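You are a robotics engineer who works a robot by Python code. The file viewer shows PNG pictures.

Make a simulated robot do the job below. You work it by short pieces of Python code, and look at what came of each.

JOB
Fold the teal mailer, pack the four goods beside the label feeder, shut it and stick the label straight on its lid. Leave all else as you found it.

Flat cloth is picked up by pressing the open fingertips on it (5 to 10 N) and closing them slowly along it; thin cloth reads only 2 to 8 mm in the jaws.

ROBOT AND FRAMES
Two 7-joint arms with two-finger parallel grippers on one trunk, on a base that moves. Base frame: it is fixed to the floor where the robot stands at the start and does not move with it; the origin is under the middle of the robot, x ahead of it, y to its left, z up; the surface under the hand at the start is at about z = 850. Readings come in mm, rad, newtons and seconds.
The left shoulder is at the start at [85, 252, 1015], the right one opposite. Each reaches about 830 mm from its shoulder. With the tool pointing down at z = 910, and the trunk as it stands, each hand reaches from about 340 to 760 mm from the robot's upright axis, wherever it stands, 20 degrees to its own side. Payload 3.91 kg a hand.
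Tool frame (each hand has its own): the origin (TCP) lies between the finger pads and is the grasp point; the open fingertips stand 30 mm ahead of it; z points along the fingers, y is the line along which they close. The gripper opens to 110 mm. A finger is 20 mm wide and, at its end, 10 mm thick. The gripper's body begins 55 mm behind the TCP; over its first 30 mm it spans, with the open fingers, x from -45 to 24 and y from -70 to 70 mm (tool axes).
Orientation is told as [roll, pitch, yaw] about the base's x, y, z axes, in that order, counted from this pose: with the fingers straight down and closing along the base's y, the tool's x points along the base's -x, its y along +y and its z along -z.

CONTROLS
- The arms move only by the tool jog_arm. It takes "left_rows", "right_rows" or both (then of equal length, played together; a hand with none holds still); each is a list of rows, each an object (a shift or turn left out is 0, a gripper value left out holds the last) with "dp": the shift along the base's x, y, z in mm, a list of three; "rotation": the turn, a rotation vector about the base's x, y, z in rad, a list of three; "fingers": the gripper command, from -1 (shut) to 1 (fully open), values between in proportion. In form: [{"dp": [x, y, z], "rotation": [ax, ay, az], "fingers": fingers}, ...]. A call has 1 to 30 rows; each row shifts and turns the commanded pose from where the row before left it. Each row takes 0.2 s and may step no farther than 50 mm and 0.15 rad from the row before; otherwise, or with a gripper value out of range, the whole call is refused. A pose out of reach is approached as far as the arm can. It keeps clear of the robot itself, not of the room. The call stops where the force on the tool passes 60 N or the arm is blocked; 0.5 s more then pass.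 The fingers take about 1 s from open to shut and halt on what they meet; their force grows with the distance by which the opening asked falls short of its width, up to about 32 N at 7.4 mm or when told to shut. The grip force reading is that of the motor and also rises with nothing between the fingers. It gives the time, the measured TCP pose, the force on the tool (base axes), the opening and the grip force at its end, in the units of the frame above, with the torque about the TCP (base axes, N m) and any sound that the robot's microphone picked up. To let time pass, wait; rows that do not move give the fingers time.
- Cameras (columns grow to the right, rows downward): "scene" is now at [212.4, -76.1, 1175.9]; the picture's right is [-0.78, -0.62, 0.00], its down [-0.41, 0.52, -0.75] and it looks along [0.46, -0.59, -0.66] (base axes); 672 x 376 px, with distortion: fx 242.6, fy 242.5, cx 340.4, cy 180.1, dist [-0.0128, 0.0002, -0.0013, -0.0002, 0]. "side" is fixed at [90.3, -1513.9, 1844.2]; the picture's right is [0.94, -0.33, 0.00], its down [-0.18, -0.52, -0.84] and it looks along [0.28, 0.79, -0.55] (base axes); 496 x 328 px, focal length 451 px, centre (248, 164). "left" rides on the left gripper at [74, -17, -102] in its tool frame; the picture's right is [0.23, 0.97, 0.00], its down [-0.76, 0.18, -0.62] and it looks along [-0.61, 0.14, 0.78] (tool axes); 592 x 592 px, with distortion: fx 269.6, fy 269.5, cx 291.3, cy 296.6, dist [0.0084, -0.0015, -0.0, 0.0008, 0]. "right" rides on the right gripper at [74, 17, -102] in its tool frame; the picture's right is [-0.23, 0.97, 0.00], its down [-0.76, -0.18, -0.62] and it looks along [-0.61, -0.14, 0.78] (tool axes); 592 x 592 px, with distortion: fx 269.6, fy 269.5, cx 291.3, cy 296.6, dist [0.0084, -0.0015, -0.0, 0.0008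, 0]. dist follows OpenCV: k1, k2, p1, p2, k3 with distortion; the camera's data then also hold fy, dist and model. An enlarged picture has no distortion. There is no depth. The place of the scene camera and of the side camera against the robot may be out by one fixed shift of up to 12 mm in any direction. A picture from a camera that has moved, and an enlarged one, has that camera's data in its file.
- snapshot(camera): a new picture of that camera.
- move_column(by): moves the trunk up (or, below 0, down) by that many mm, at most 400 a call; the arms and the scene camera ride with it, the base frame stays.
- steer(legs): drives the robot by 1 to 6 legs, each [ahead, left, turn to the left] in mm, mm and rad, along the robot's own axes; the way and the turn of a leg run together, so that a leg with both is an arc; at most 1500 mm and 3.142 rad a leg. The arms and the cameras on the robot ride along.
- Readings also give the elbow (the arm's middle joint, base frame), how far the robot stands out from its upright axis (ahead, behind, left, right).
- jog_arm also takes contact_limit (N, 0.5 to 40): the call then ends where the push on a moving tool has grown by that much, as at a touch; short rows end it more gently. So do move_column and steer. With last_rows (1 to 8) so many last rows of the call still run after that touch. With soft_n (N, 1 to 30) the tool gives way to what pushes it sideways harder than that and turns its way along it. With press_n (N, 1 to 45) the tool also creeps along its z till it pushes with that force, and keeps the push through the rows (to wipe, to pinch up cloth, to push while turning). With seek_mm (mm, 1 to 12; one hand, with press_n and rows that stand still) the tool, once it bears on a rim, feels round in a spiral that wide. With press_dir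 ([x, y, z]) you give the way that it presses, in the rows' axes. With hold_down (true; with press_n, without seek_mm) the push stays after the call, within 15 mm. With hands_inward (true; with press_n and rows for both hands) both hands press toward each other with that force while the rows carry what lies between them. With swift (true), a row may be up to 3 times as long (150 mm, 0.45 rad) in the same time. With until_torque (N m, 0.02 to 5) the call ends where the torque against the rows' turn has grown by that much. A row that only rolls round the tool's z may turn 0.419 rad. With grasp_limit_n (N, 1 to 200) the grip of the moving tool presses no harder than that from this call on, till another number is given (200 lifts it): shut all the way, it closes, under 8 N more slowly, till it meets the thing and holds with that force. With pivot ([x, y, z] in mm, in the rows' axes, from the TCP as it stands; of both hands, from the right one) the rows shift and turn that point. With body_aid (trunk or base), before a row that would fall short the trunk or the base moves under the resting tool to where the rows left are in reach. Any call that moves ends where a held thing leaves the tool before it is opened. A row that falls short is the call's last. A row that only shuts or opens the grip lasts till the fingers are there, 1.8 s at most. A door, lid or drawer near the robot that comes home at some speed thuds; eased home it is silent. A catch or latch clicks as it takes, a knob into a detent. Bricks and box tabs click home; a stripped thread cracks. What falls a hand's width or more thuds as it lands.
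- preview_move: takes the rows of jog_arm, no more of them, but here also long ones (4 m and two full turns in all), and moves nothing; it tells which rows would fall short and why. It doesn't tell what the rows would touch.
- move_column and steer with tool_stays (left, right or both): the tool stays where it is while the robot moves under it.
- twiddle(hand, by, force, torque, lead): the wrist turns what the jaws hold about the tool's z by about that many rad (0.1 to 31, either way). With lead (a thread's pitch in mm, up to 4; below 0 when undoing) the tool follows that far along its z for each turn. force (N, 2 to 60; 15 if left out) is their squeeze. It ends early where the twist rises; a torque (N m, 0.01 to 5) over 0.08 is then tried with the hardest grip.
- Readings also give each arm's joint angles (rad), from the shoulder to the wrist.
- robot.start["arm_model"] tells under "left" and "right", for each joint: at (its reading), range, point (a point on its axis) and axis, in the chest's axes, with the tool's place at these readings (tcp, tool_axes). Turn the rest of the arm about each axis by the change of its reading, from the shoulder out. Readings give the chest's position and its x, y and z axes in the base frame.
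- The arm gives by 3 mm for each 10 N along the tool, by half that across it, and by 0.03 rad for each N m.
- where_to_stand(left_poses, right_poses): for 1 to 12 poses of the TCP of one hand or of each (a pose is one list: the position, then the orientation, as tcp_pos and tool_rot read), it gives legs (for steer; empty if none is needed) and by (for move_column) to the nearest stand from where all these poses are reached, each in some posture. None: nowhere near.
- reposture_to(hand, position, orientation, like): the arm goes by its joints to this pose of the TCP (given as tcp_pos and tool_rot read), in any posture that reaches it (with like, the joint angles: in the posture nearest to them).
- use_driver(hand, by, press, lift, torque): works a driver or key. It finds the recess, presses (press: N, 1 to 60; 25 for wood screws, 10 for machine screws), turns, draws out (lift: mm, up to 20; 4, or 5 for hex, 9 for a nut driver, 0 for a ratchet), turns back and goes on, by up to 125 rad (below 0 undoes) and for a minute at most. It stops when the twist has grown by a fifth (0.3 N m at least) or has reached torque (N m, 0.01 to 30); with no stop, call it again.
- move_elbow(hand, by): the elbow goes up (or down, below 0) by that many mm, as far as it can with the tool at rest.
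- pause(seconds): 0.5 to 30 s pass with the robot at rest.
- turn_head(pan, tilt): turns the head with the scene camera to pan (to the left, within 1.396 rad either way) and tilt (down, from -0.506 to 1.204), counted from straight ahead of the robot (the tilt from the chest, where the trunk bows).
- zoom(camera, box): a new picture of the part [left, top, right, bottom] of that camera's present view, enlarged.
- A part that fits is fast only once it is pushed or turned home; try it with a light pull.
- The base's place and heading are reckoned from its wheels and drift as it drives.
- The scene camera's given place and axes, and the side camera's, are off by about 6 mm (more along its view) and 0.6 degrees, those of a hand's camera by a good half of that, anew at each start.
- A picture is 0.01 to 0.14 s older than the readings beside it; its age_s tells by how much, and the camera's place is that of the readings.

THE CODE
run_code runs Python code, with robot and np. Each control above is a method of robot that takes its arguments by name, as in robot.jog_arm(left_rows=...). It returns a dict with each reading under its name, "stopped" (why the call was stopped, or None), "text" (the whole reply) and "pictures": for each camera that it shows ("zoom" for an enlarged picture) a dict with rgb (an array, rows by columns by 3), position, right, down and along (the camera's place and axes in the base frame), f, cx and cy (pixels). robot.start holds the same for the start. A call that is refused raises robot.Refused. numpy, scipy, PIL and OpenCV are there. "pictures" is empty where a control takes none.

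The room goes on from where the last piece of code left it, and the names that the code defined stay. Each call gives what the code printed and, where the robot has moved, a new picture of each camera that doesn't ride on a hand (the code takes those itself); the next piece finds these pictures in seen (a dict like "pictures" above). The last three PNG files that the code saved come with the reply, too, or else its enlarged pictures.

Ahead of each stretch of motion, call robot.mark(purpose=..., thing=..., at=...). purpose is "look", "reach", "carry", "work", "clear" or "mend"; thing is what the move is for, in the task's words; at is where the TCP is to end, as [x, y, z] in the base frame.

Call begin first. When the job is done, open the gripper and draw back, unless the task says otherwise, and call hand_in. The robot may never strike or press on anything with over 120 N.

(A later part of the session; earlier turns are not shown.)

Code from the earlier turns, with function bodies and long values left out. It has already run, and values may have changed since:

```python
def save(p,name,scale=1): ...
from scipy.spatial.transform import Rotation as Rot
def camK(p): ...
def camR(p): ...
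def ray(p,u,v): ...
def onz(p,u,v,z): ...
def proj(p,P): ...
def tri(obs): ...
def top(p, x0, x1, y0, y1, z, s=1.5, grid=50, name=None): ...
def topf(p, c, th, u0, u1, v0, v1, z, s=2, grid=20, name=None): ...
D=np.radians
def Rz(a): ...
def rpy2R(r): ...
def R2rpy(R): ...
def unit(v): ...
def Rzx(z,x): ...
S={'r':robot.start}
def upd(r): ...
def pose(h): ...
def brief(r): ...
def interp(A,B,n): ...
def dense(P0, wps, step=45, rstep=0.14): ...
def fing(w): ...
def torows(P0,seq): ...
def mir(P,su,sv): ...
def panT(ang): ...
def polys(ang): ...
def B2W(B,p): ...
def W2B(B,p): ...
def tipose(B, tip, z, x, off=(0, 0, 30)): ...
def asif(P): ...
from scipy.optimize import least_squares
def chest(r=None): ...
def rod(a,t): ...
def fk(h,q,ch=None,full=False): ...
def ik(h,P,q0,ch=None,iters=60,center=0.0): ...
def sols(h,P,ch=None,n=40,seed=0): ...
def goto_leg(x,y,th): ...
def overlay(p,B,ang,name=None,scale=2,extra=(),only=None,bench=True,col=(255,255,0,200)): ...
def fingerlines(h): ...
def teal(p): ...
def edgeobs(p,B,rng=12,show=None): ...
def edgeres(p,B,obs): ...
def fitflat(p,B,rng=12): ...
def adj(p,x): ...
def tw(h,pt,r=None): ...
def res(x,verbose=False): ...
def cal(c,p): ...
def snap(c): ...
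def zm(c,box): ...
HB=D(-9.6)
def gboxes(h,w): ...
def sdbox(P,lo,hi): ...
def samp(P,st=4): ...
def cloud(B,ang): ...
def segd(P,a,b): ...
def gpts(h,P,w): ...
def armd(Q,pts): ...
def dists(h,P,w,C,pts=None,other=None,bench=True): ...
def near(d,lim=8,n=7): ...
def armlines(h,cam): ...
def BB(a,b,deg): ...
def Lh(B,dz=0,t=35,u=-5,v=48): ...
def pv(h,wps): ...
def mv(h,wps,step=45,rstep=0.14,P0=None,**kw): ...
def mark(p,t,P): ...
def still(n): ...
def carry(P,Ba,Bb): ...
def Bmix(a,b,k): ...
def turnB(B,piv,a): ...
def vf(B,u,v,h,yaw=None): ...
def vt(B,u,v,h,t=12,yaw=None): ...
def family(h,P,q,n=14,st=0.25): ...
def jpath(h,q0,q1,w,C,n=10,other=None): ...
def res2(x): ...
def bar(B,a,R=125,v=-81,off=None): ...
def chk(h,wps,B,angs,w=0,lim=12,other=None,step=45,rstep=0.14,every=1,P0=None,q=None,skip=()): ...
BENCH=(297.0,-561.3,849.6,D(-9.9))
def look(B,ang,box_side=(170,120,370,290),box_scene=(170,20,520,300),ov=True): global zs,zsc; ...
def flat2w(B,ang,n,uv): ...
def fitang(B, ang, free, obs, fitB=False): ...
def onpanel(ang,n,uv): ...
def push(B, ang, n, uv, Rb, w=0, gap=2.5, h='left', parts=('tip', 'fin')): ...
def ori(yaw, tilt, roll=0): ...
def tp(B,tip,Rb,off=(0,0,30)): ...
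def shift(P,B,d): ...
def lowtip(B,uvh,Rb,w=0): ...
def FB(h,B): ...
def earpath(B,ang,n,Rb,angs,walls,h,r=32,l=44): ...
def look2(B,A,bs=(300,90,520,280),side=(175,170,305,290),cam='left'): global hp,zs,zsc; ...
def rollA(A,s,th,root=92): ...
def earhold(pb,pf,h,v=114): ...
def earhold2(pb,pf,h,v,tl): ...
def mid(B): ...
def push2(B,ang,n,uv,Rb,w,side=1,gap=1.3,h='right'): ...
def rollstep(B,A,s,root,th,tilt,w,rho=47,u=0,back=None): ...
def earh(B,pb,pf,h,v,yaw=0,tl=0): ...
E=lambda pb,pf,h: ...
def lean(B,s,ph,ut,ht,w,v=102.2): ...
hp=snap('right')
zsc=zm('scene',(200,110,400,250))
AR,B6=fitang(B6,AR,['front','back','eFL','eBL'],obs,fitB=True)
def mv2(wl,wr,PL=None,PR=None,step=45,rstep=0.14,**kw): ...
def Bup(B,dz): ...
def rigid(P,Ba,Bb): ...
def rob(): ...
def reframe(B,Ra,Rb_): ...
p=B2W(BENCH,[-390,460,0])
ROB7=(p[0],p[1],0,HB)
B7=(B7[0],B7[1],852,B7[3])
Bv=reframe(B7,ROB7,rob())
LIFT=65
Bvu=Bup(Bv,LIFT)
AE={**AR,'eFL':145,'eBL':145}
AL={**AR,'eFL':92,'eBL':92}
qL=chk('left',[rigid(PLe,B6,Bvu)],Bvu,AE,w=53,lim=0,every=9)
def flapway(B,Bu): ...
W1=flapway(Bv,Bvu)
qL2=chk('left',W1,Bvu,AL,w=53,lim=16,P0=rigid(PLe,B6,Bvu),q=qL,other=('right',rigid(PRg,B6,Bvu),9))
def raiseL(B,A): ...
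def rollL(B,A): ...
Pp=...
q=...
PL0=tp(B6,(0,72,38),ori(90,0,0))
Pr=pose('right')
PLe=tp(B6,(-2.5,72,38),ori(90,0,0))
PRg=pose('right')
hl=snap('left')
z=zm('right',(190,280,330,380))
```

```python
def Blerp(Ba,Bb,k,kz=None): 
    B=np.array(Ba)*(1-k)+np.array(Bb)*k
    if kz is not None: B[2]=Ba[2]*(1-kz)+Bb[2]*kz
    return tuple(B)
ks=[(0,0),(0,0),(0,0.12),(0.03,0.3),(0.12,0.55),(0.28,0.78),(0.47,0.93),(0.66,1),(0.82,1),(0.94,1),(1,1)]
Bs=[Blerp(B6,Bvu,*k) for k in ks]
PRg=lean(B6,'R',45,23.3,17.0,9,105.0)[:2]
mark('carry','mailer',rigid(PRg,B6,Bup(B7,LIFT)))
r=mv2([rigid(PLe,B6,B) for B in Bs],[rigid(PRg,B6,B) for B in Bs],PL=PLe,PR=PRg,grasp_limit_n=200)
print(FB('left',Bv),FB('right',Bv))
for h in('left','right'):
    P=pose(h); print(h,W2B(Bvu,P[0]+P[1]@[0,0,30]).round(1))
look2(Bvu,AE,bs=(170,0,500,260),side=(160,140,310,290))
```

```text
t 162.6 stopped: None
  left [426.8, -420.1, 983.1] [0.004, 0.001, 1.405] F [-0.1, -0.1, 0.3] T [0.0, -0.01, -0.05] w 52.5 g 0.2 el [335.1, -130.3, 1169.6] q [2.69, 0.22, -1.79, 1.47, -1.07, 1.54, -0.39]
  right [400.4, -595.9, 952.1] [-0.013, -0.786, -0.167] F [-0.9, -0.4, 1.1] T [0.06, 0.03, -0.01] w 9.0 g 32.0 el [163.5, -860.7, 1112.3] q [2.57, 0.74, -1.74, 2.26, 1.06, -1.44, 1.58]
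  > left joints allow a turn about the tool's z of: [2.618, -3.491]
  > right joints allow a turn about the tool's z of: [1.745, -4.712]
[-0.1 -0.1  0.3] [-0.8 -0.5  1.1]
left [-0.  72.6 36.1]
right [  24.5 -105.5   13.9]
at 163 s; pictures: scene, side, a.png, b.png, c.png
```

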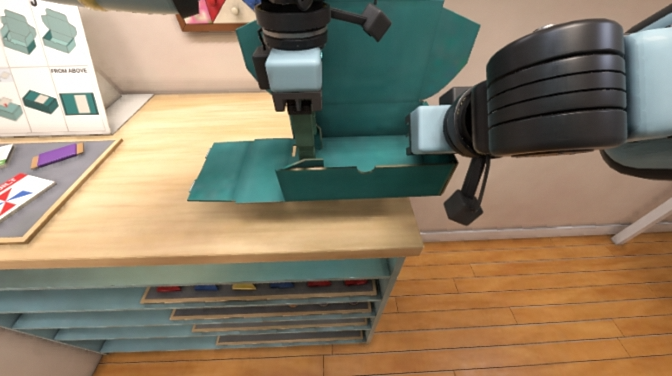

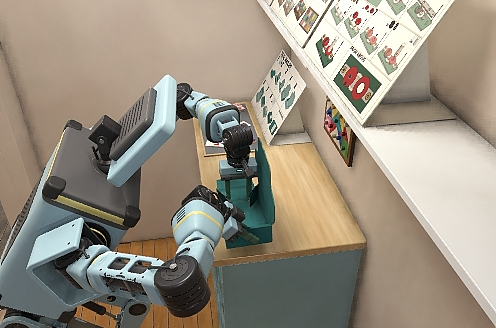

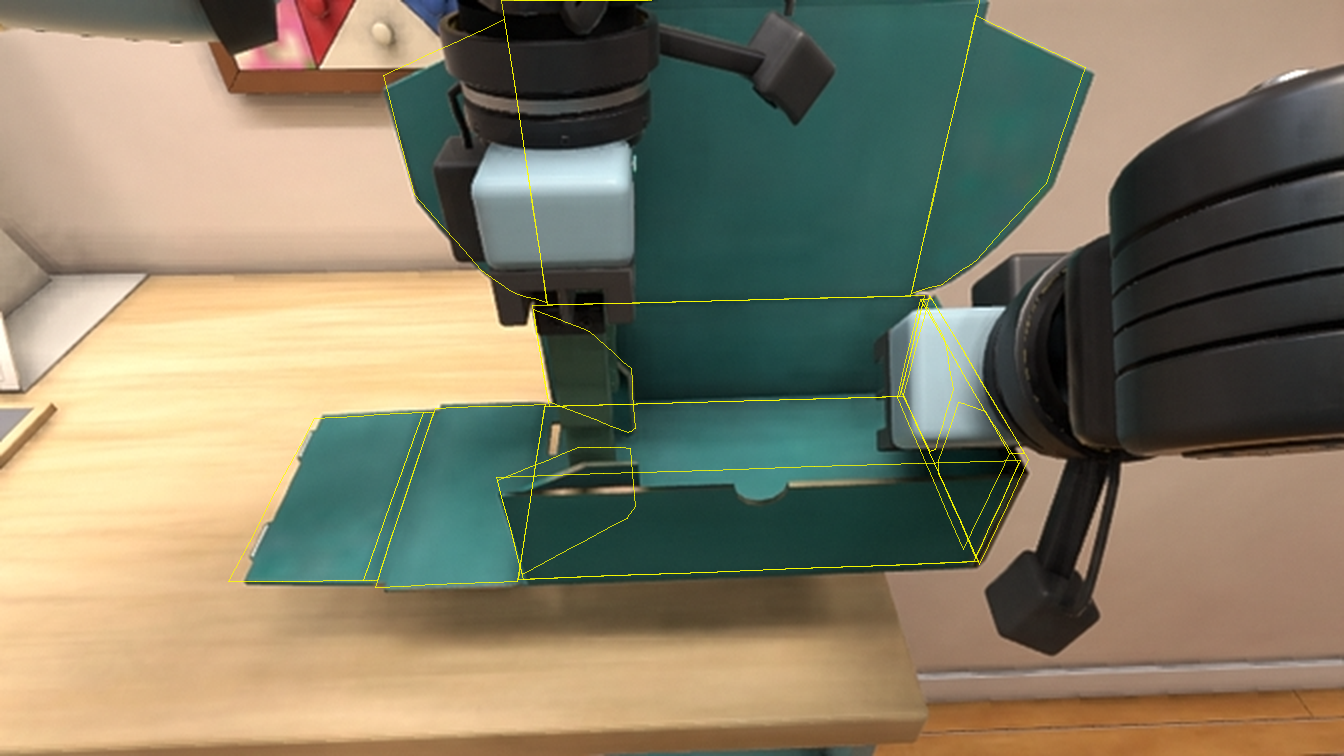

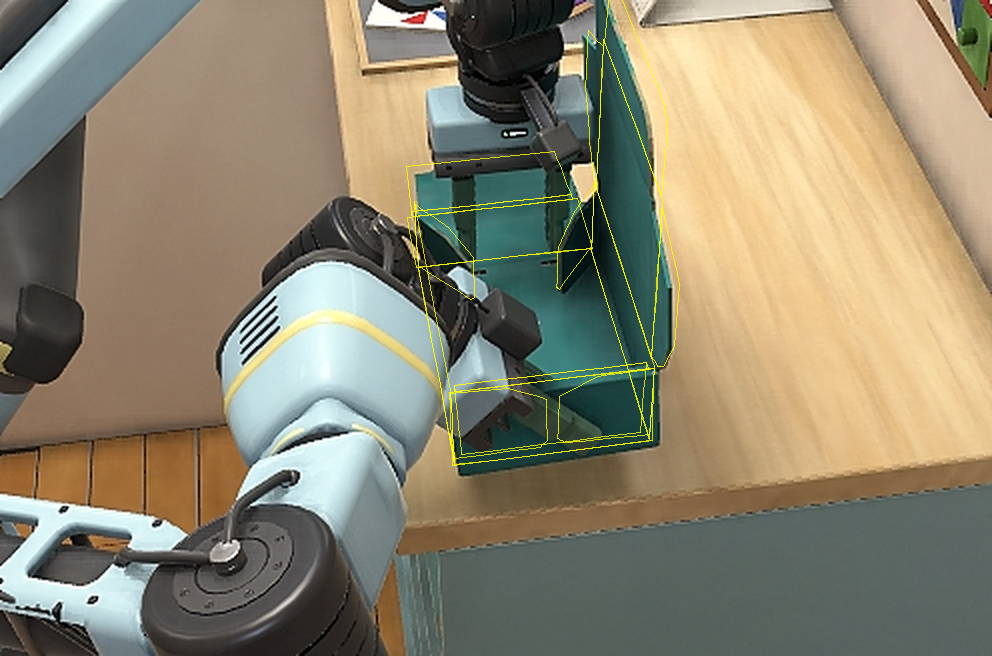

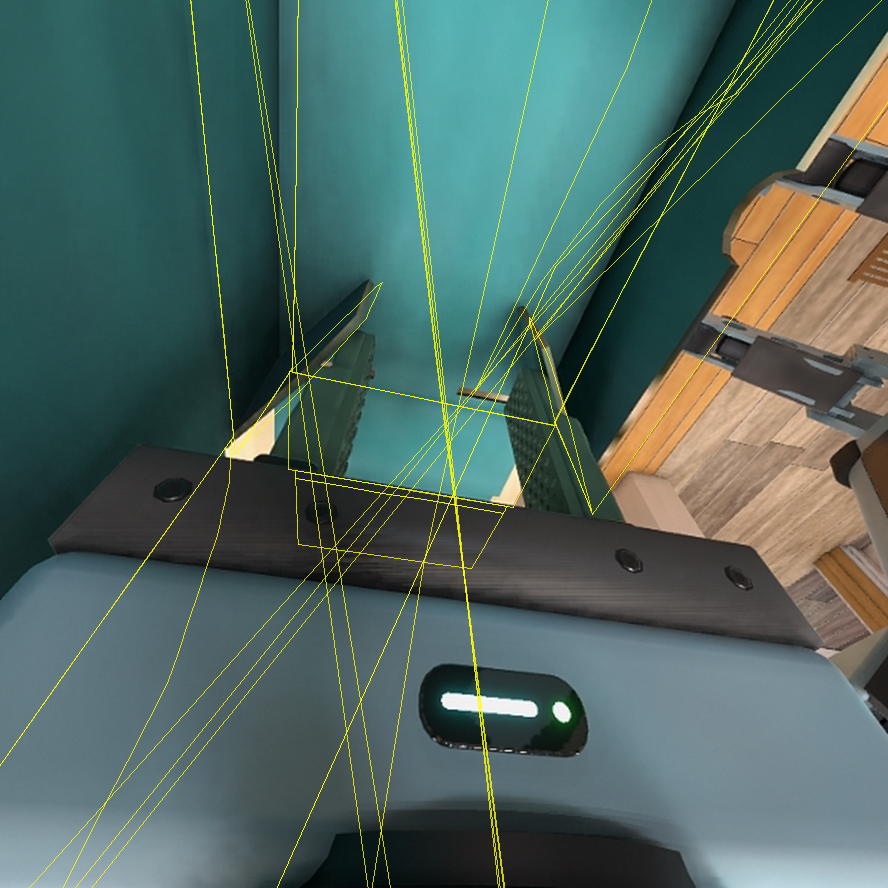

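```python
R0=rob(); leg=goto_leg(ROB7[0],ROB7[1],ROB7[3]); print(leg)
r=brief(robot.steer(legs=[leg])); print(rob())
R1_=rob(); B7n=reframe(Bv,R0,R1_); print(np.round(B7n,2),np.round(B7,2))
PLe7=rigid(rigid(PLe,B6,Bvu),Bvu,Bup(B7n,LIFT)); PRg7=rigid(rigid(PRg,B6,Bvu),Bvu,Bup(B7n,LIFT))
print(PLe7[0].round(1),PRg7[0].round(1))
look2(Bup(B7n,LIFT-3),AE,bs=(170,0,500,260),side=(170,90,320,240))
```

```text
[27.883484235915493, 321.3302836408112, -0.0005516081914556104]
t 165.9 stopped: None
  left [510.8, -108.8, 983.3] [0.006, -0.001, 1.399] F [0.3, 1.0, 0.8] T [0.01, -0.04, -0.01] w 52.4 g 0.0 el [421.2, 184.7, 1168.9] q [2.69, 0.22, -1.79, 1.47, -1.07, 1.54, -0.39]
  right [484.5, -284.0, 951.7] [-0.015, -0.787, -0.17] F [-0.5, -0.6, -0.9] T [-0.02, 0.03, 0.03] w 9.0 g 32.0 el [243.3, -549.0, 1111.0] q [2.57, 0.74, -1.74, 2.26, 1.06, -1.44, 1.58]
(-1.6, -43.6, 0, -0.177)
[ 5.0073e+02 -1.8701e+02  8.5200e+02 -1.8000e-01] [ 4.9556e+02 -1.7976e+02  8.5200e+02 -1.7000e-01]
[ 510.9 -115.7  985. ] [ 484.3 -290.7  955.2]
at 166 s; pictures: scene, side, a.png, b.png, c.png
```

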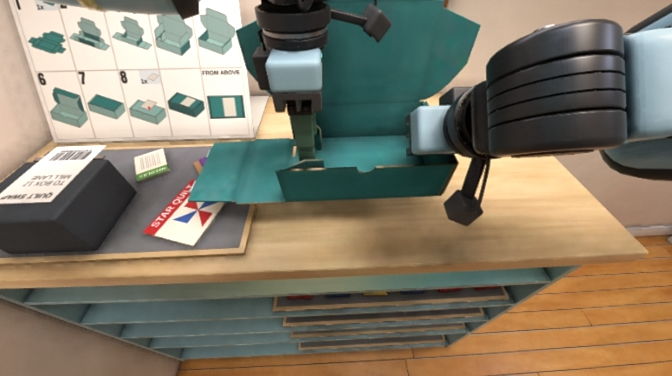

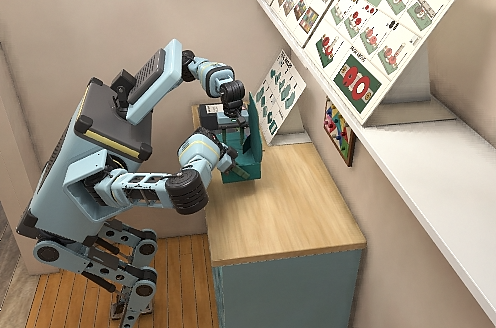

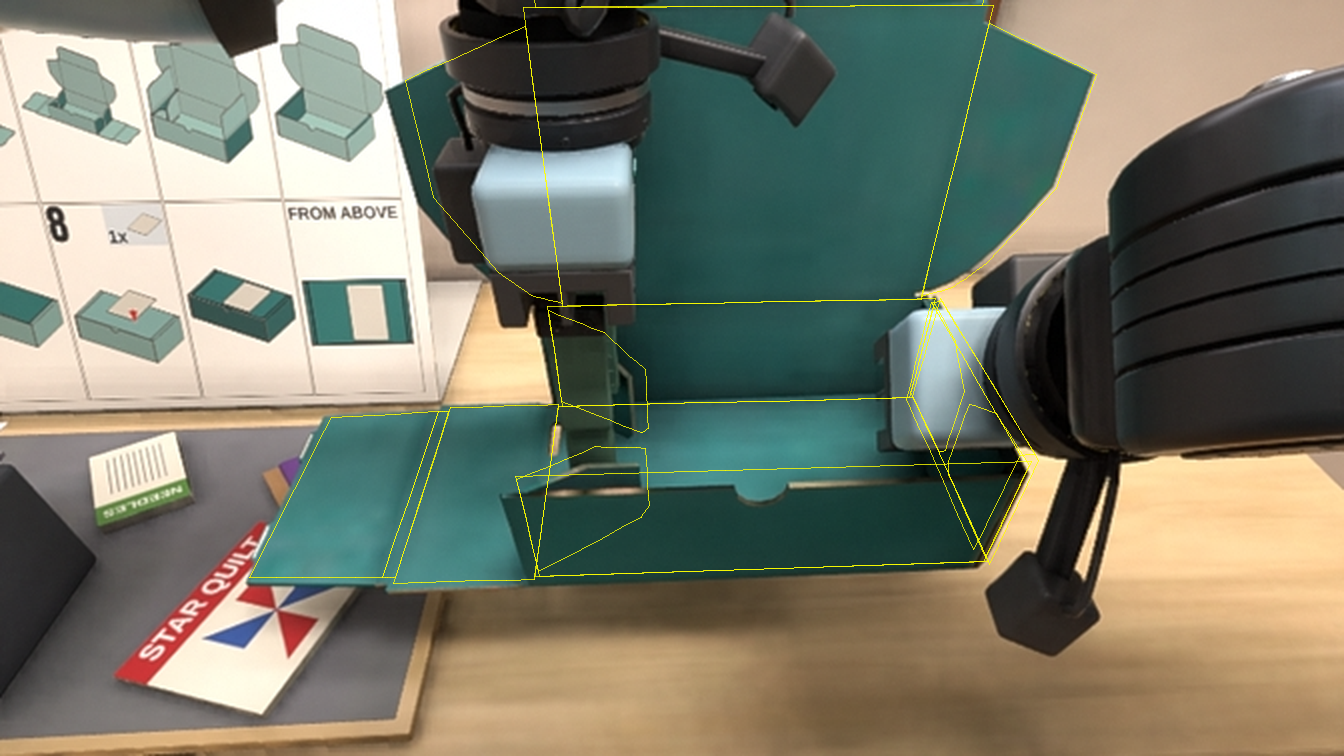

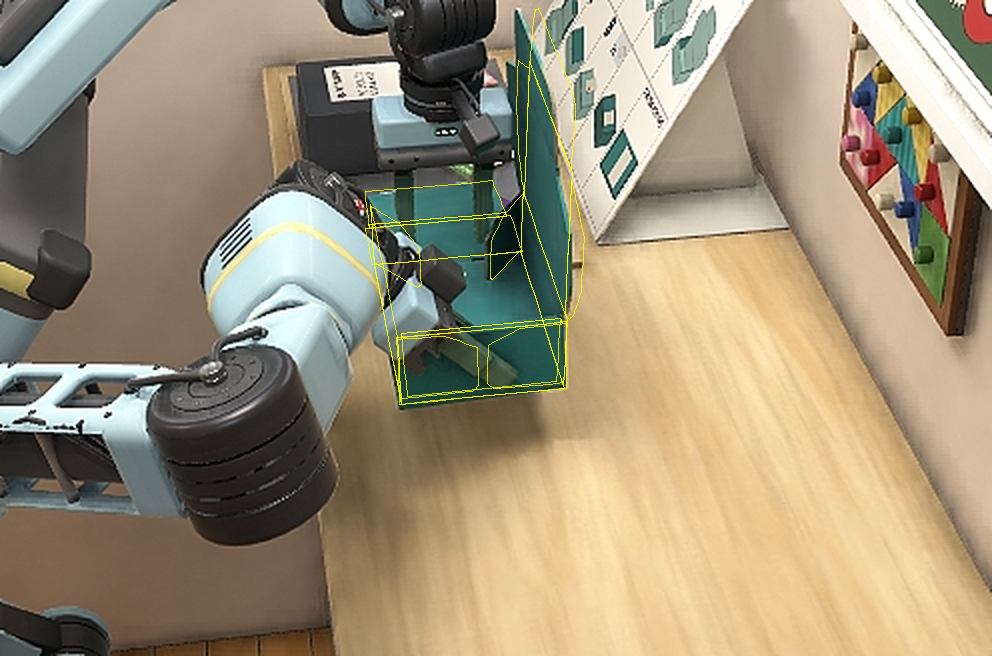

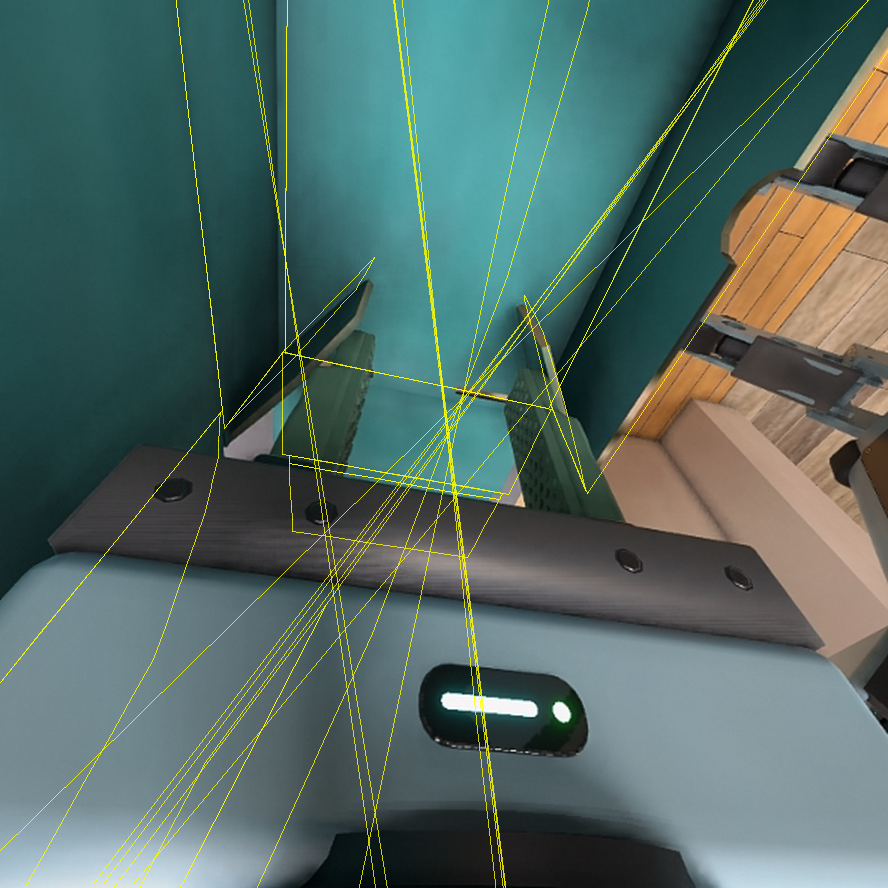

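```python
def fit6(B,ang,obs,free=()):
    def W(x,n,uv):
        a=dict(ang); a.update(dict(zip(free,x[6:]))); p=(panT(a)[n]@np.array([uv[0],uv[1],0,1.]))[:3]
        return B2W((x[0],x[1],x[2],x[3]/100),Rot.from_rotvec([x[4]/100,x[5]/100,0]).apply(p))
    f=lambda x:np.concatenate([(proj(p,W(x,n,uv))[0]+0.5)*s-np.array(px) for p,s,n,uv,px in obs])
    s=least_squares(f,[B[0],B[1],B[2],B[3]*100,0,0]+[ang.get(n,0) for n in free],loss='soft_l1',f_scale=3); x=s.x
    print('B',x[:3].round(1),'yaw',round(np.degrees(x[3]/100),2),'roll/pitch',np.degrees(x[4:6]/100).round(2),dict(zip(free,x[6:].round(1))),'res',s.fun.round(0))
    return (x[0],x[1],x[2],x[3]/100),(lambda n,uv:W(x,n,uv))
obs=[(zsc,2,'inL',(-60,236.2),(247,583)),(zsc,2,'inL',(60,236.2),(323,418)),(zsc,2,'sideL',(-66.8,169.4),(387,590)),(zsc,2,'front',(-127.8,103.6),(501,494)),(zsc,2,'base',(-65.3,103.6),(524,583)),
(zsc,2,'base',(-65.3,-106),(979,566)),(zsc,2,'sideR',(-66.8,-169.4),(1027,472)),(zsc,2,'wingR',(231.3,-149),(1094,74)),(zsc,2,'wingL',(231.3,149),(388,90)),(zsc,2,'lid',(128.2,-95.8),(918,295)),
(hp,1.5,'back',(128.2,103.6),(226,441)),(hp,1.5,'eBL',(110.3,165.5),(370,285))]
B7u,Wf=fit6(Bup(B7n,LIFT),AE,obs,['front','back','eBL'])
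print('flap edge',W2B(B7u,Wf('inL',(0,236.2))).round(1), Wf('inL',(0,236.2)).round(1))
Pr=pose('right'); print('right tip',W2B(B7u,Pr[0]+Pr[1]@[0,0,30]).round(1)); Pl=pose('left'); print('left tip',W2B(B7u,Pl[0]+Pl[1]@[0,0,30]).round(1))
```

```text
B [ 500.9 -182.6  912.8] yaw -10.66 roll/pitch [-0.71 -1.82] {'front': np.float64(86.2), 'back': np.float64(89.0), 'eBL': np.float64(146.0)} res [ -1.   0.   4.   1.  -0.  -0.   1.   0.   7.  -1.  -1.   1.  -1.  -1.
   2.  -1.   0.  -2.  -2.   5.   8.  -1. -10.  16.]
flap edge [  0.  236.2  -2.9] [544.7  49.4 909.8]
Traceback (most recent call last):
  File "code96", line 14, in <module>
    Pr=pose('right'); print('right tip',W2B(B7u,Pr[0]+Pr[1]@[0,0,30]).round(1)); Pl=pose('left'); print('left tip',W2B(B7u,Pl[0]+Pl[1]@[0,0,30]).round(1))
  File "code9", line 13, in pose
    def pose(h): r=S['r']; return np.array(r[h+'_tcp_pos'],float),rpy2R(r[h+'_tool_rot'])
                                                                  ~~~~~^^^^^^^^^^^^^^^^^^
  File "code9", line 4, in rpy2R
    def rpy2R(r): return Rot.from_euler('xyz',r).as_matrix()@R0
                         ~~~~~~~~~~~~~~~~~~~~~~~~~~~~~~~~~~~^~~
ValueError: matmul: Input operand 1 has a mismatch in its core dimension 0, with gufunc signature (n?,k),(k,m?)->(n?,m?) (size 4 is different from 3)
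at 166 s; pictures: none, as the robot has not moved
```

```python
R0=np.diag([-1.,1,-1])
Pr=pose('right'); print('right tip',W2B(B7u,Pr[0]+Pr[1]@[0,0,30]).round(1)); Pl=pose('left'); print('left tip',W2B(B7u,Pl[0]+Pl[1]@[0,0,30]).round(1))
B7=(500.9,-181.8,852,D(-10.4)); LIFT=59; B7u=Bup(B7,LIFT)
W1=flapway(B7,B7u)
q=chk('left',W1,B7u,AL,w=53,lim=12,other=('right',Pr,9),every=2)
RS=raiseL(B7,AL)
for W,an,Bx in RS: print((W[0]+W[1]@[0,0,30]).round(0), end=' ')
print(); print((W1[-1][0]+W1[-1][1]@[0,0,30]).round(0)); print(pv('left',W1+[x[0] for x in RS]))
```

```text
right tip [  23.9 -102.8   17.8]
left tip [-4.2 74.4 40.5]
1 [ -1. 118.  42.] q [2.7, 0.3, -1.8, 1.6, -1.1, 1.5, -0.4]  tip+/eFL:6 tip-/eBL:6 fin-/eBL:9 fin+/eFL:9 body/lid:10 body/wingL:10
2 [ -1. 132.  41.] q [2.7, 0.4, -1.8, 1.6, -1.1, 1.6, -0.6]  body/wingL:8
4 [ -0. 161.  38.] q [2.7, 0.5, -1.8, 1.6, -1.1, 1.6, -0.8]  body/wingL:9
6 [  0. 190.  36.] q [2.6, 0.5, -1.8, 1.7, -1.2, 1.6, -1.1]  
8 [  1. 214.  28.] q [2.6, 0.7, -1.7, 1.7, -1.2, 1.5, -1.4]  
10 [  1. 238.  21.] q [2.5, 0.9, -1.6, 1.8, -1.2, 1.4, -1.7]  
12 [  0. 262.  14.] q [2.4, 1.0, -1.6, 1.8, -1.1, 1.4, -2.0]  
14 [  0. 262.  -1.] q [2.3, 1.1, -1.5, 1.8, -1.0, 1.3, -2.3]  
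16 [  0. 262. -16.] q [2.2, 1.1, -1.5, 1.7, -0.9, 1.2, -2.6]  
17 [ -0. 236. -24.] q [2.1, 1.1, -1.5, 1.8, -0.9, 1.1, -2.6]  tip-/inL:7 fin-/inL:10
[542.  43. 897.] [542.  40. 908.] [540.  30. 915.] [536.  12. 922.] [532. -10. 941.] [529. -31. 952.] [524. -54. 958.] [521. -71. 959.] 
[544.  50. 887.]
every row is in reach
at 166 s; pictures: scene, side
```

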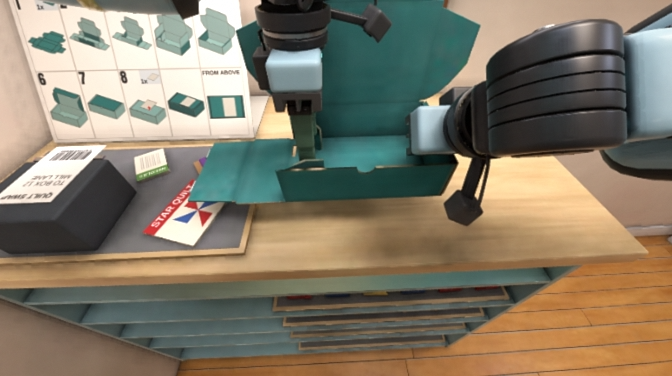

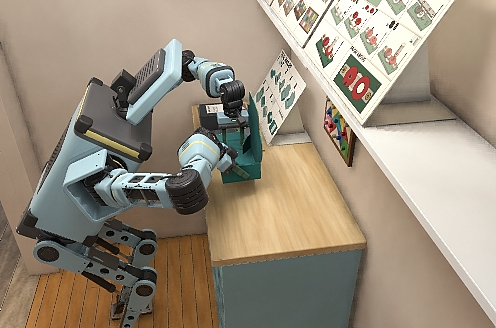

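```python
zt=zm('scene',(0,130,260,270)); save(zt,'a.png',2)
zs2=zm('side',(180,85,280,165)); save(zs2,'b.png',2)
```

```text
at 166 s; pictures: a.png, b.png
```

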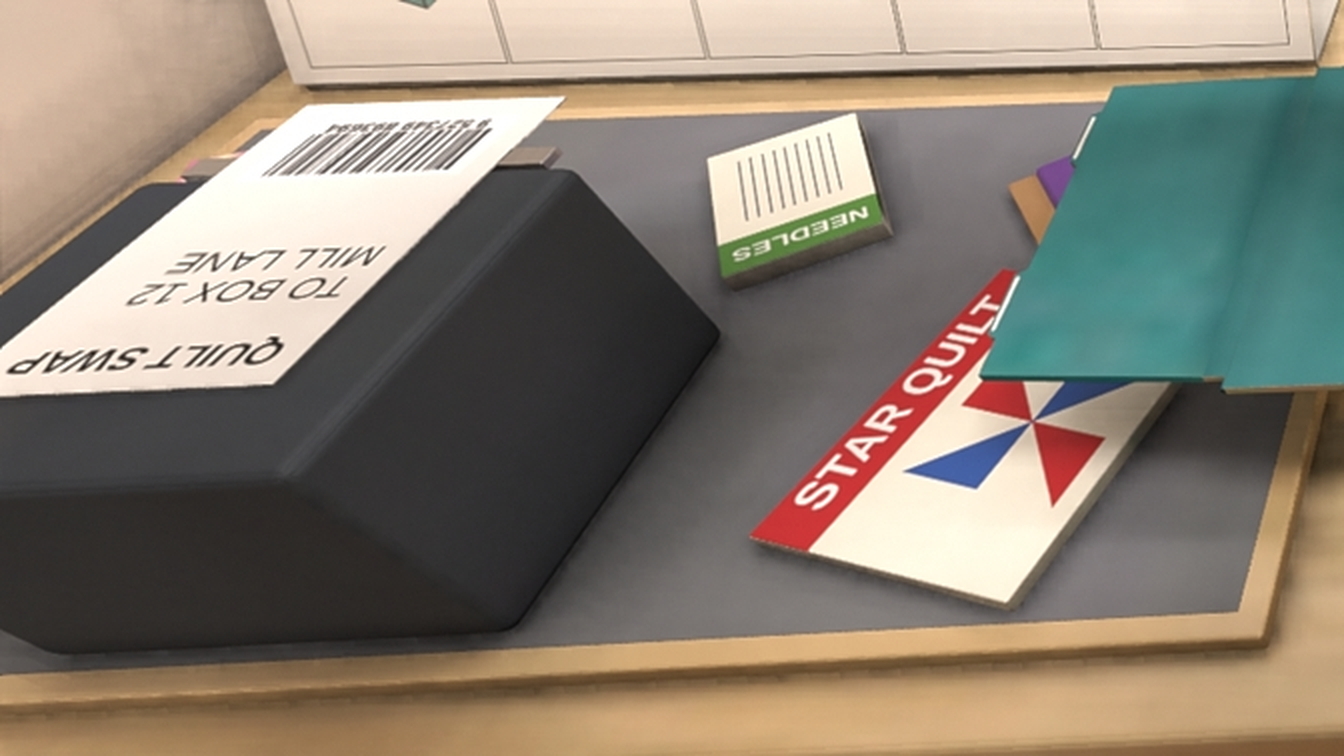

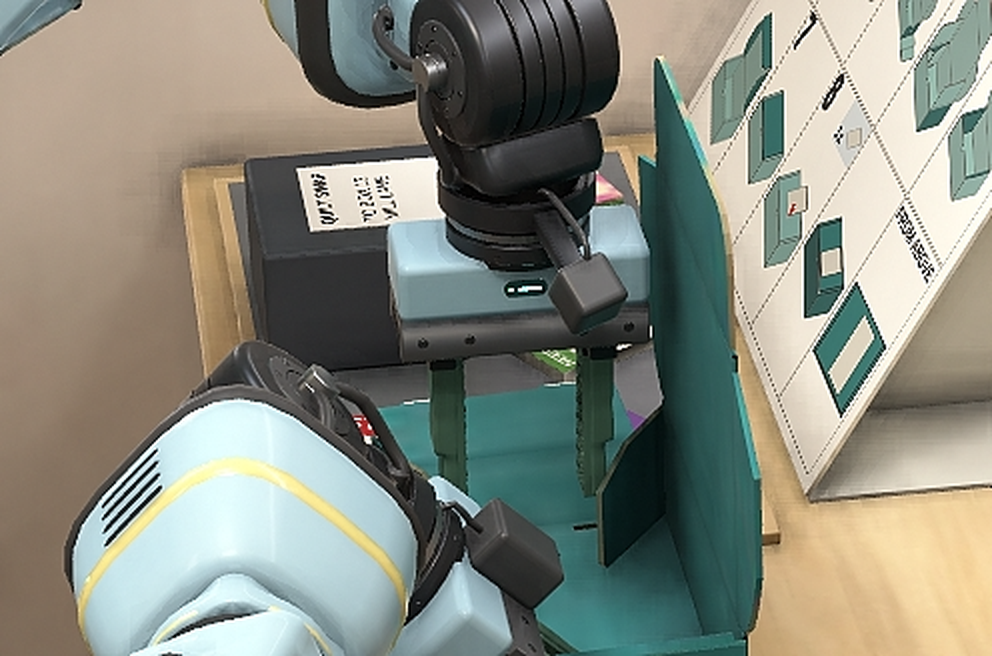

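```python
def oz(p,s,px,z): return onz(p,px[0]/s-0.5,px[1]/s-0.5,z)
def vh(p,s,pb,pt,zb):
    b=oz(p,s,pb,zb); o,w=ray(p,pt[0]/s-0.5,pt[1]/s-0.5); t=((b-o)[:2]@w[:2])/(w[:2]@w[:2]); return b.round(1),(o+w*t).round(1)
print('front right',vh(zt,2,(515,630),(285,478),856)); print('back right',vh(zt,2,(721,335),(575,172),856)); print('front left bottom',oz(zt,2,(55,653),856).round(1))
for n,px,z_ in [('tray FR',(1272,640),856),('tray FL',(0,708),856),('book',(750,538),862),('book',(1010,604),862),('book',(1005,268),862),('ndl',(707,158),866),('ndl',(857,114),866),('ndl',(888,222),866),('ndl',(722,278),866)]: print(n,oz(zt,2,px,z_).round(1))
```

```text
front right (array([468.4, 196.6, 856. ]), array([468.2, 196.7, 928.2]))
back right (array([573.9, 179.9, 856. ]), array([574.3, 179.4, 927.5]))
front left bottom [487.7 313.3 856. ]
tray FR [420.3  -4.3 856. ]
tray FL [472.7 316.1 856. ]
book [481.2 139.4 862. ]
book [443.1  63.7 862. ]
book [580.  90. 862.]
ndl [660.9 207.1 866. ]
ndl [677.4 159.9 866. ]
ndl [608.7 132.3 866. ]
ndl [591.1 179.6 866. ]
at 166 s; pictures: none, as the robot has not moved
```

```python
def boxcloud(B,lo,hi,st=6):
    g=[np.linspace(a,b,max(2,int(np.ceil((b-a)/st))+1)) for a,b in zip(lo,hi)]; P=np.stack(np.meshgrid(*g),-1).reshape(-1,3)
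    m=((P==np.array(lo))|(P==np.array(hi))).any(1); return B2W(B,P[m])
BF=(468.3,196.6,852,D(-9.3))
EXTRA={'feeder':boxcloud(BF,(0,0,4),(112,120,76)),'label':boxcloud(BF,(20,18,78),(150,100,80)),'goods':boxcloud((420,-4,852,D(-9.6)),(0,0,2),(260,180,16),10)}
cloud0=cloud
def cloud(B,a): return {**cloud0(B,a),**EXTRA}
def flapway(B,Bu):
    Rf=lambda t:ori(-90,t,-90)
    return [(*tp(Bu,(-3,118,42),ori(90,0,0)),40),(*tp(Bu,(-2,185,38),ori(90,0,0)@Rz(D(35))),15),(*tp(Bu,(0,250,18),ori(-90,18,-90-20)),2),(*tp(Bu,(0,254,-10),Rf(30)),2),(*tp(Bu,(0,240,-24),Rf(35)),2)]
def raiseL(B,A):
    out=[]
    for al,dz,tl,rho in [(3,LIFT,35,49),(14,44,35,46),(26,24,35,46),(38,6,36,46),(49,0,38,46),(60,0,41,46),(71,0,44,46),(82,0,45,46),(91,0,45,46)]:
        an={**A,'sideL':al}; Bx=Bup(B,dz)
        P=push(mid(Bx),an,'inL',(0,175.5+rho),ori(-90,tl,-90),2,1.3,'left'); out.append(((*P,2),an,Bx))
    return out
W1=flapway(B7,B7u); RS=raiseL(B7,AL)
q=chk('left',W1,B7u,AL,w=53,lim=22,other=('right',Pr,9),every=2); Pp=W1[-1][:2]
for W,an,Bx in RS:
    q=chk('left',[W],Bx,an,w=2,lim=22,P0=Pp,q=q,every=9); Pp=W[:2]
```

```text
1 [ -3. 118.  42.] q [2.7, 0.3, -1.8, 1.6, -1.1, 1.5, -0.4]  tip+/eFL:6 tip-/eBL:6 fin-/eBL:9 fin+/eFL:9 body/lid:12 body/wingL:12
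2 [ -3. 131.  41.] q [2.7, 0.4, -1.8, 1.6, -1.1, 1.6, -0.6]  body/wingL:10 body/lid:16 tip-/eBL:18 fin-/eBL:19 tip-/eFL:21 tip+/eFL:21
4 [ -2. 158.  40.] q [2.7, 0.5, -1.8, 1.6, -1.1, 1.6, -0.8]  body/wingL:10
6 [ -2. 185.  38.] q [2.7, 0.5, -1.8, 1.7, -1.2, 1.6, -1.1]  body/wingL:19
8 [ -1. 211.  30.] q [2.6, 0.7, -1.7, 1.7, -1.2, 1.5, -1.4]  
10 [  0. 237.  22.] q [2.5, 0.8, -1.6, 1.8, -1.2, 1.5, -1.7]  tip+/inL:21 tip-/inL:21
11 [  0. 250.  18.] q [2.5, 0.9, -1.6, 1.8, -1.1, 1.5, -1.9]  tip-/inL:21
12 [  0. 251.   9.] q [2.4, 0.9, -1.6, 1.8, -1.1, 1.4, -2.0]  tip-/inL:14 tip+/inL:17
14 [ -0. 254. -10.] q [2.3, 1.0, -1.6, 1.8, -1.1, 1.3, -2.4]  tip-/inL:9 tip+/inL:21
15 [  0. 240. -24.] q [2.3, 1.0, -1.5, 1.8, -1.1, 1.2, -2.4]  tip-/inL:6 fin-/inL:8 tip+/goods:13 tip+/inL:18 fin+/inL:19 tip-/goods:20
1 [  0. 233. -19.] q [2.3, 1.0, -1.5, 1.8, -1.1, 1.2, -2.4]  tip-/inL:1 fin-/inL:3 tip+/inL:13 fin+/inL:14 tip+/goods:18
1 [  0. 230.   6.] q [2.3, 1.0, -1.5, 1.8, -1.0, 1.2, -2.4]  tip-/inL:2 fin-/inL:3 tip+/inL:14 fin+/inL:14
1 [  0. 223.  34.] q [2.3, 1.0, -1.5, 1.8, -1.0, 1.3, -2.3]  tip-/inL:2 fin-/inL:6 tip+/inL:14 fin+/inL:15
1 [ -0. 209.  59.] q [2.3, 0.9, -1.5, 1.8, -1.0, 1.2, -2.3]  tip-/inL:2 fin-/inL:8 tip+/inL:14 fin+/inL:16
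1 [  0. 192.  78.] q [2.3, 0.9, -1.5, 1.8, -1.0, 1.2, -2.3]  tip-/inL:2 fin-/inL:9 tip+/inL:14 fin+/inL:17
1 [ -0. 173.  91.] q [2.3, 0.9, -1.5, 1.8, -1.0, 1.2, -2.3]  tip-/inL:2 fin-/inL:10 tip+/inL:13 fin+/inL:19
1 [ -0. 152. 101.] q [2.3, 0.9, -1.5, 1.8, -1.0, 1.1, -2.3]  tip-/inL:2 fin-/inL:12 tip+/inL:12
1 [ -0. 130. 106.] q [2.3, 0.8, -1.5, 1.8, -1.0, 1.1, -2.2]  tip-/inL:2 tip+/inL:10 fin-/inL:14
1 [ -0. 112. 107.] q [2.3, 0.8, -1.5, 1.8, -1.0, 1.1, -2.2]  tip-/inL:1 tip+/inL:9 fin-/inL:16
at 166 s; pictures: none, as the robot has not moved
```

```python
r=robot.pause(seconds=4); upd(r)
mark('reach','left side wall of the mailer',W1[-1])
r=mv('left',W1[:4])
P=pose('left'); print(W2B(B7u,P[0]+P[1]@[0,0,30]).round(1))
look2(B7u,AL,bs=(130,60,470,250),side=(170,90,320,240))
```

```text
t 173.9 stopped: None
  left [548.2, 82.8, 927.4] [-0.522, -0.001, -0.179] F [0.2, -0.1, -1.5] T [-0.02, 0.0, -0.03] w 0.0 g 22.5 el [368.4, 409.8, 1047.0] q [2.32, 0.99, -1.52, 1.79, -1.1, 1.34, -2.36]
  right [484.4, -286.5, 951.7] [-0.018, -0.787, -0.169] F [0.1, 0.6, -0.1] T [-0.05, 0.05, 0.02] w 9.0 g 32.1 el [244.8, -551.2, 1111.1] q [2.57, 0.74, -1.74, 2.26, 1.06, -1.45, 1.58]
  > left joints allow a turn about the tool's z of: [0.698, -5.585]
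[ -1.2 253.8  -9.6]
at 174 s; pictures: scene, side, a.png, b.png, c.png
```

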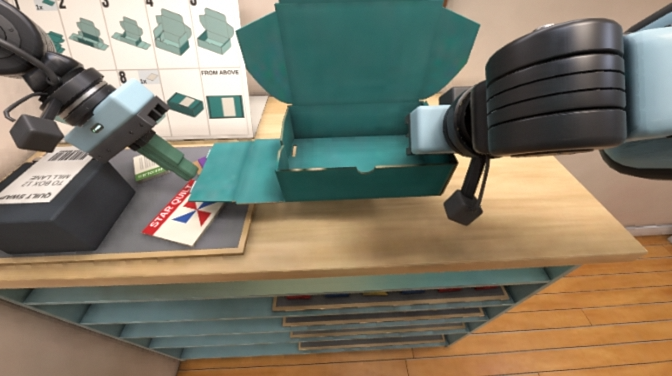

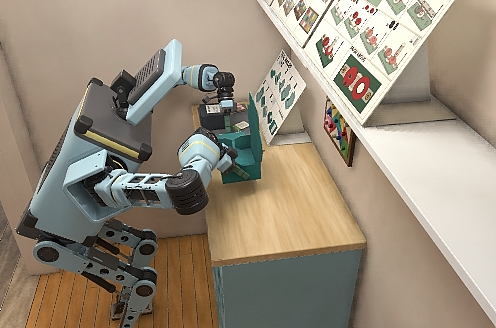

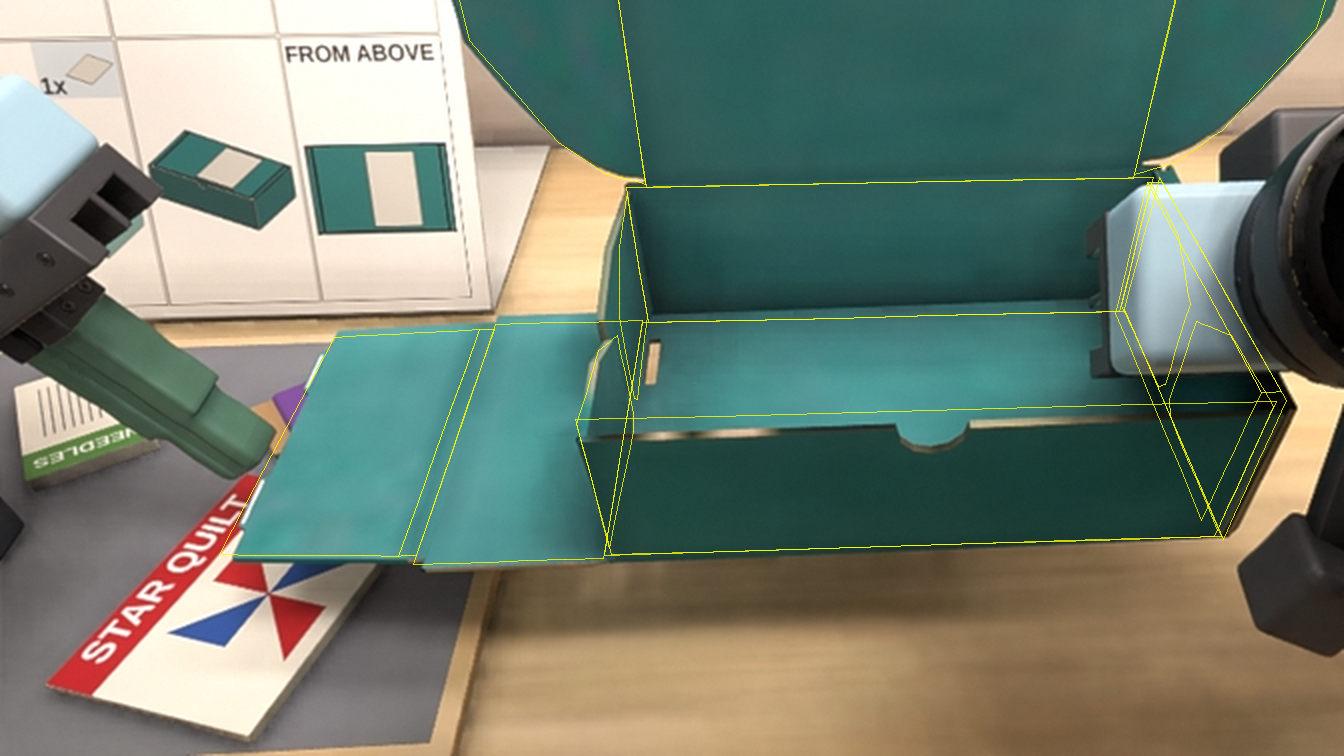

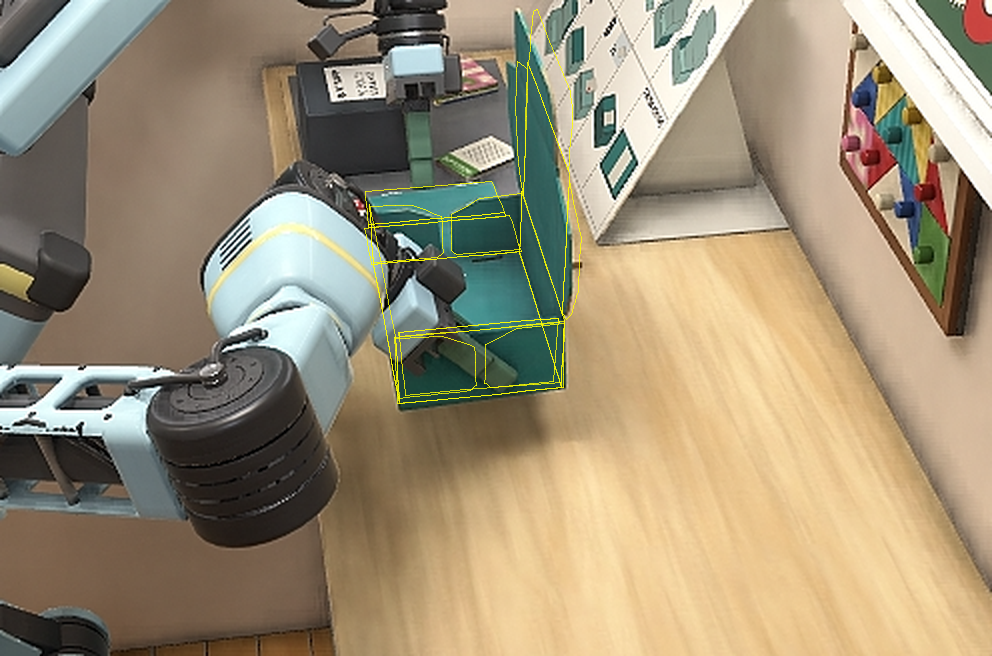

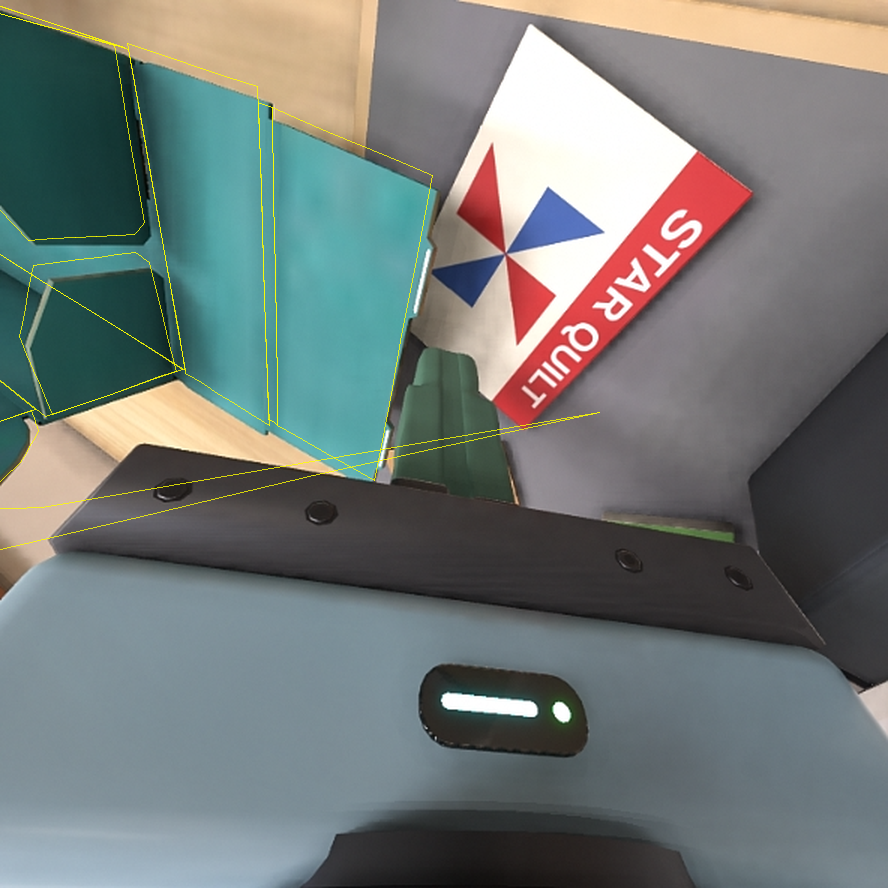

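```python
Pr=pose('right'); vax=Rz(B7[3])@[0,1,0]
def Rlow(dz): 
    k=1-dz/LIFT; return (Pr[0]+[0,0,-59.8*k],Rot.from_rotvec(vax*D(1.2)*k).as_matrix()@Pr[1])
Wl=[(*tp(B7u,(0,241,-26),ori(-90,35,-90)),2),(*tp(B7u,(0,232,-23),ori(-90,35,-90)),2)]+[x[0] for x in RS[1:5]]
Wr=[Rlow(LIFT),Rlow(LIFT)]+[Rlow(x[2][2]-852) for x in RS[1:5]]
def halves(P0,W):
    out=[];A=P0
    for w in W: out+=[(*q_,w[2] if len(w)>2 else None) for q_ in interp(A,w,2)]; A=w
    return out
mark('work','left side wall of the mailer',RS[-1][0])
r=mv2(halves(W1[3],Wl),halves(Pr,Wr),PL=W1[3][:2],PR=Pr); CR=Wr[-1]
print(FB('left',B7),FB('right',B7))
P=pose('left'); print(W2B(B7,P[0]+P[1]@[0,0,30]).round(1))
look2(B7,RS[4][1],bs=(160,90,500,280),side=(170,90,320,240))
```

```text
t 176.8 stopped: None
  left [537.0, 25.1, 953.5] [-0.659, 0.007, -0.187] F [-1.0, 1.3, 0.0] T [-0.02, 0.01, -0.05] w 0.0 g 23.4 el [388.3, 389.0, 1048.3] q [2.31, 0.91, -1.48, 1.79, -1.02, 1.23, -2.29]
  right [484.3, -285.4, 894.0] [-0.012, -0.768, -0.181] F [-0.3, -2.0, -0.2] T [0.08, 0.07, -0.21] w 9.0 g 31.5 el [257.4, -551.5, 1083.9] q [2.46, 0.73, -1.83, 2.28, 0.9, -1.41, 1.66]
  > left joints allow a turn about the tool's z of: [0.698, -5.585]
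  > right joints allow a turn about the tool's z of: [2.094, -4.887]
[-1.2  1.1  0. ] [ 0.1 -2.  -0.2]
[ -2.1 191.6  77.8]
at 177 s; pictures: scene, side, a.png, b.png, c.png
```

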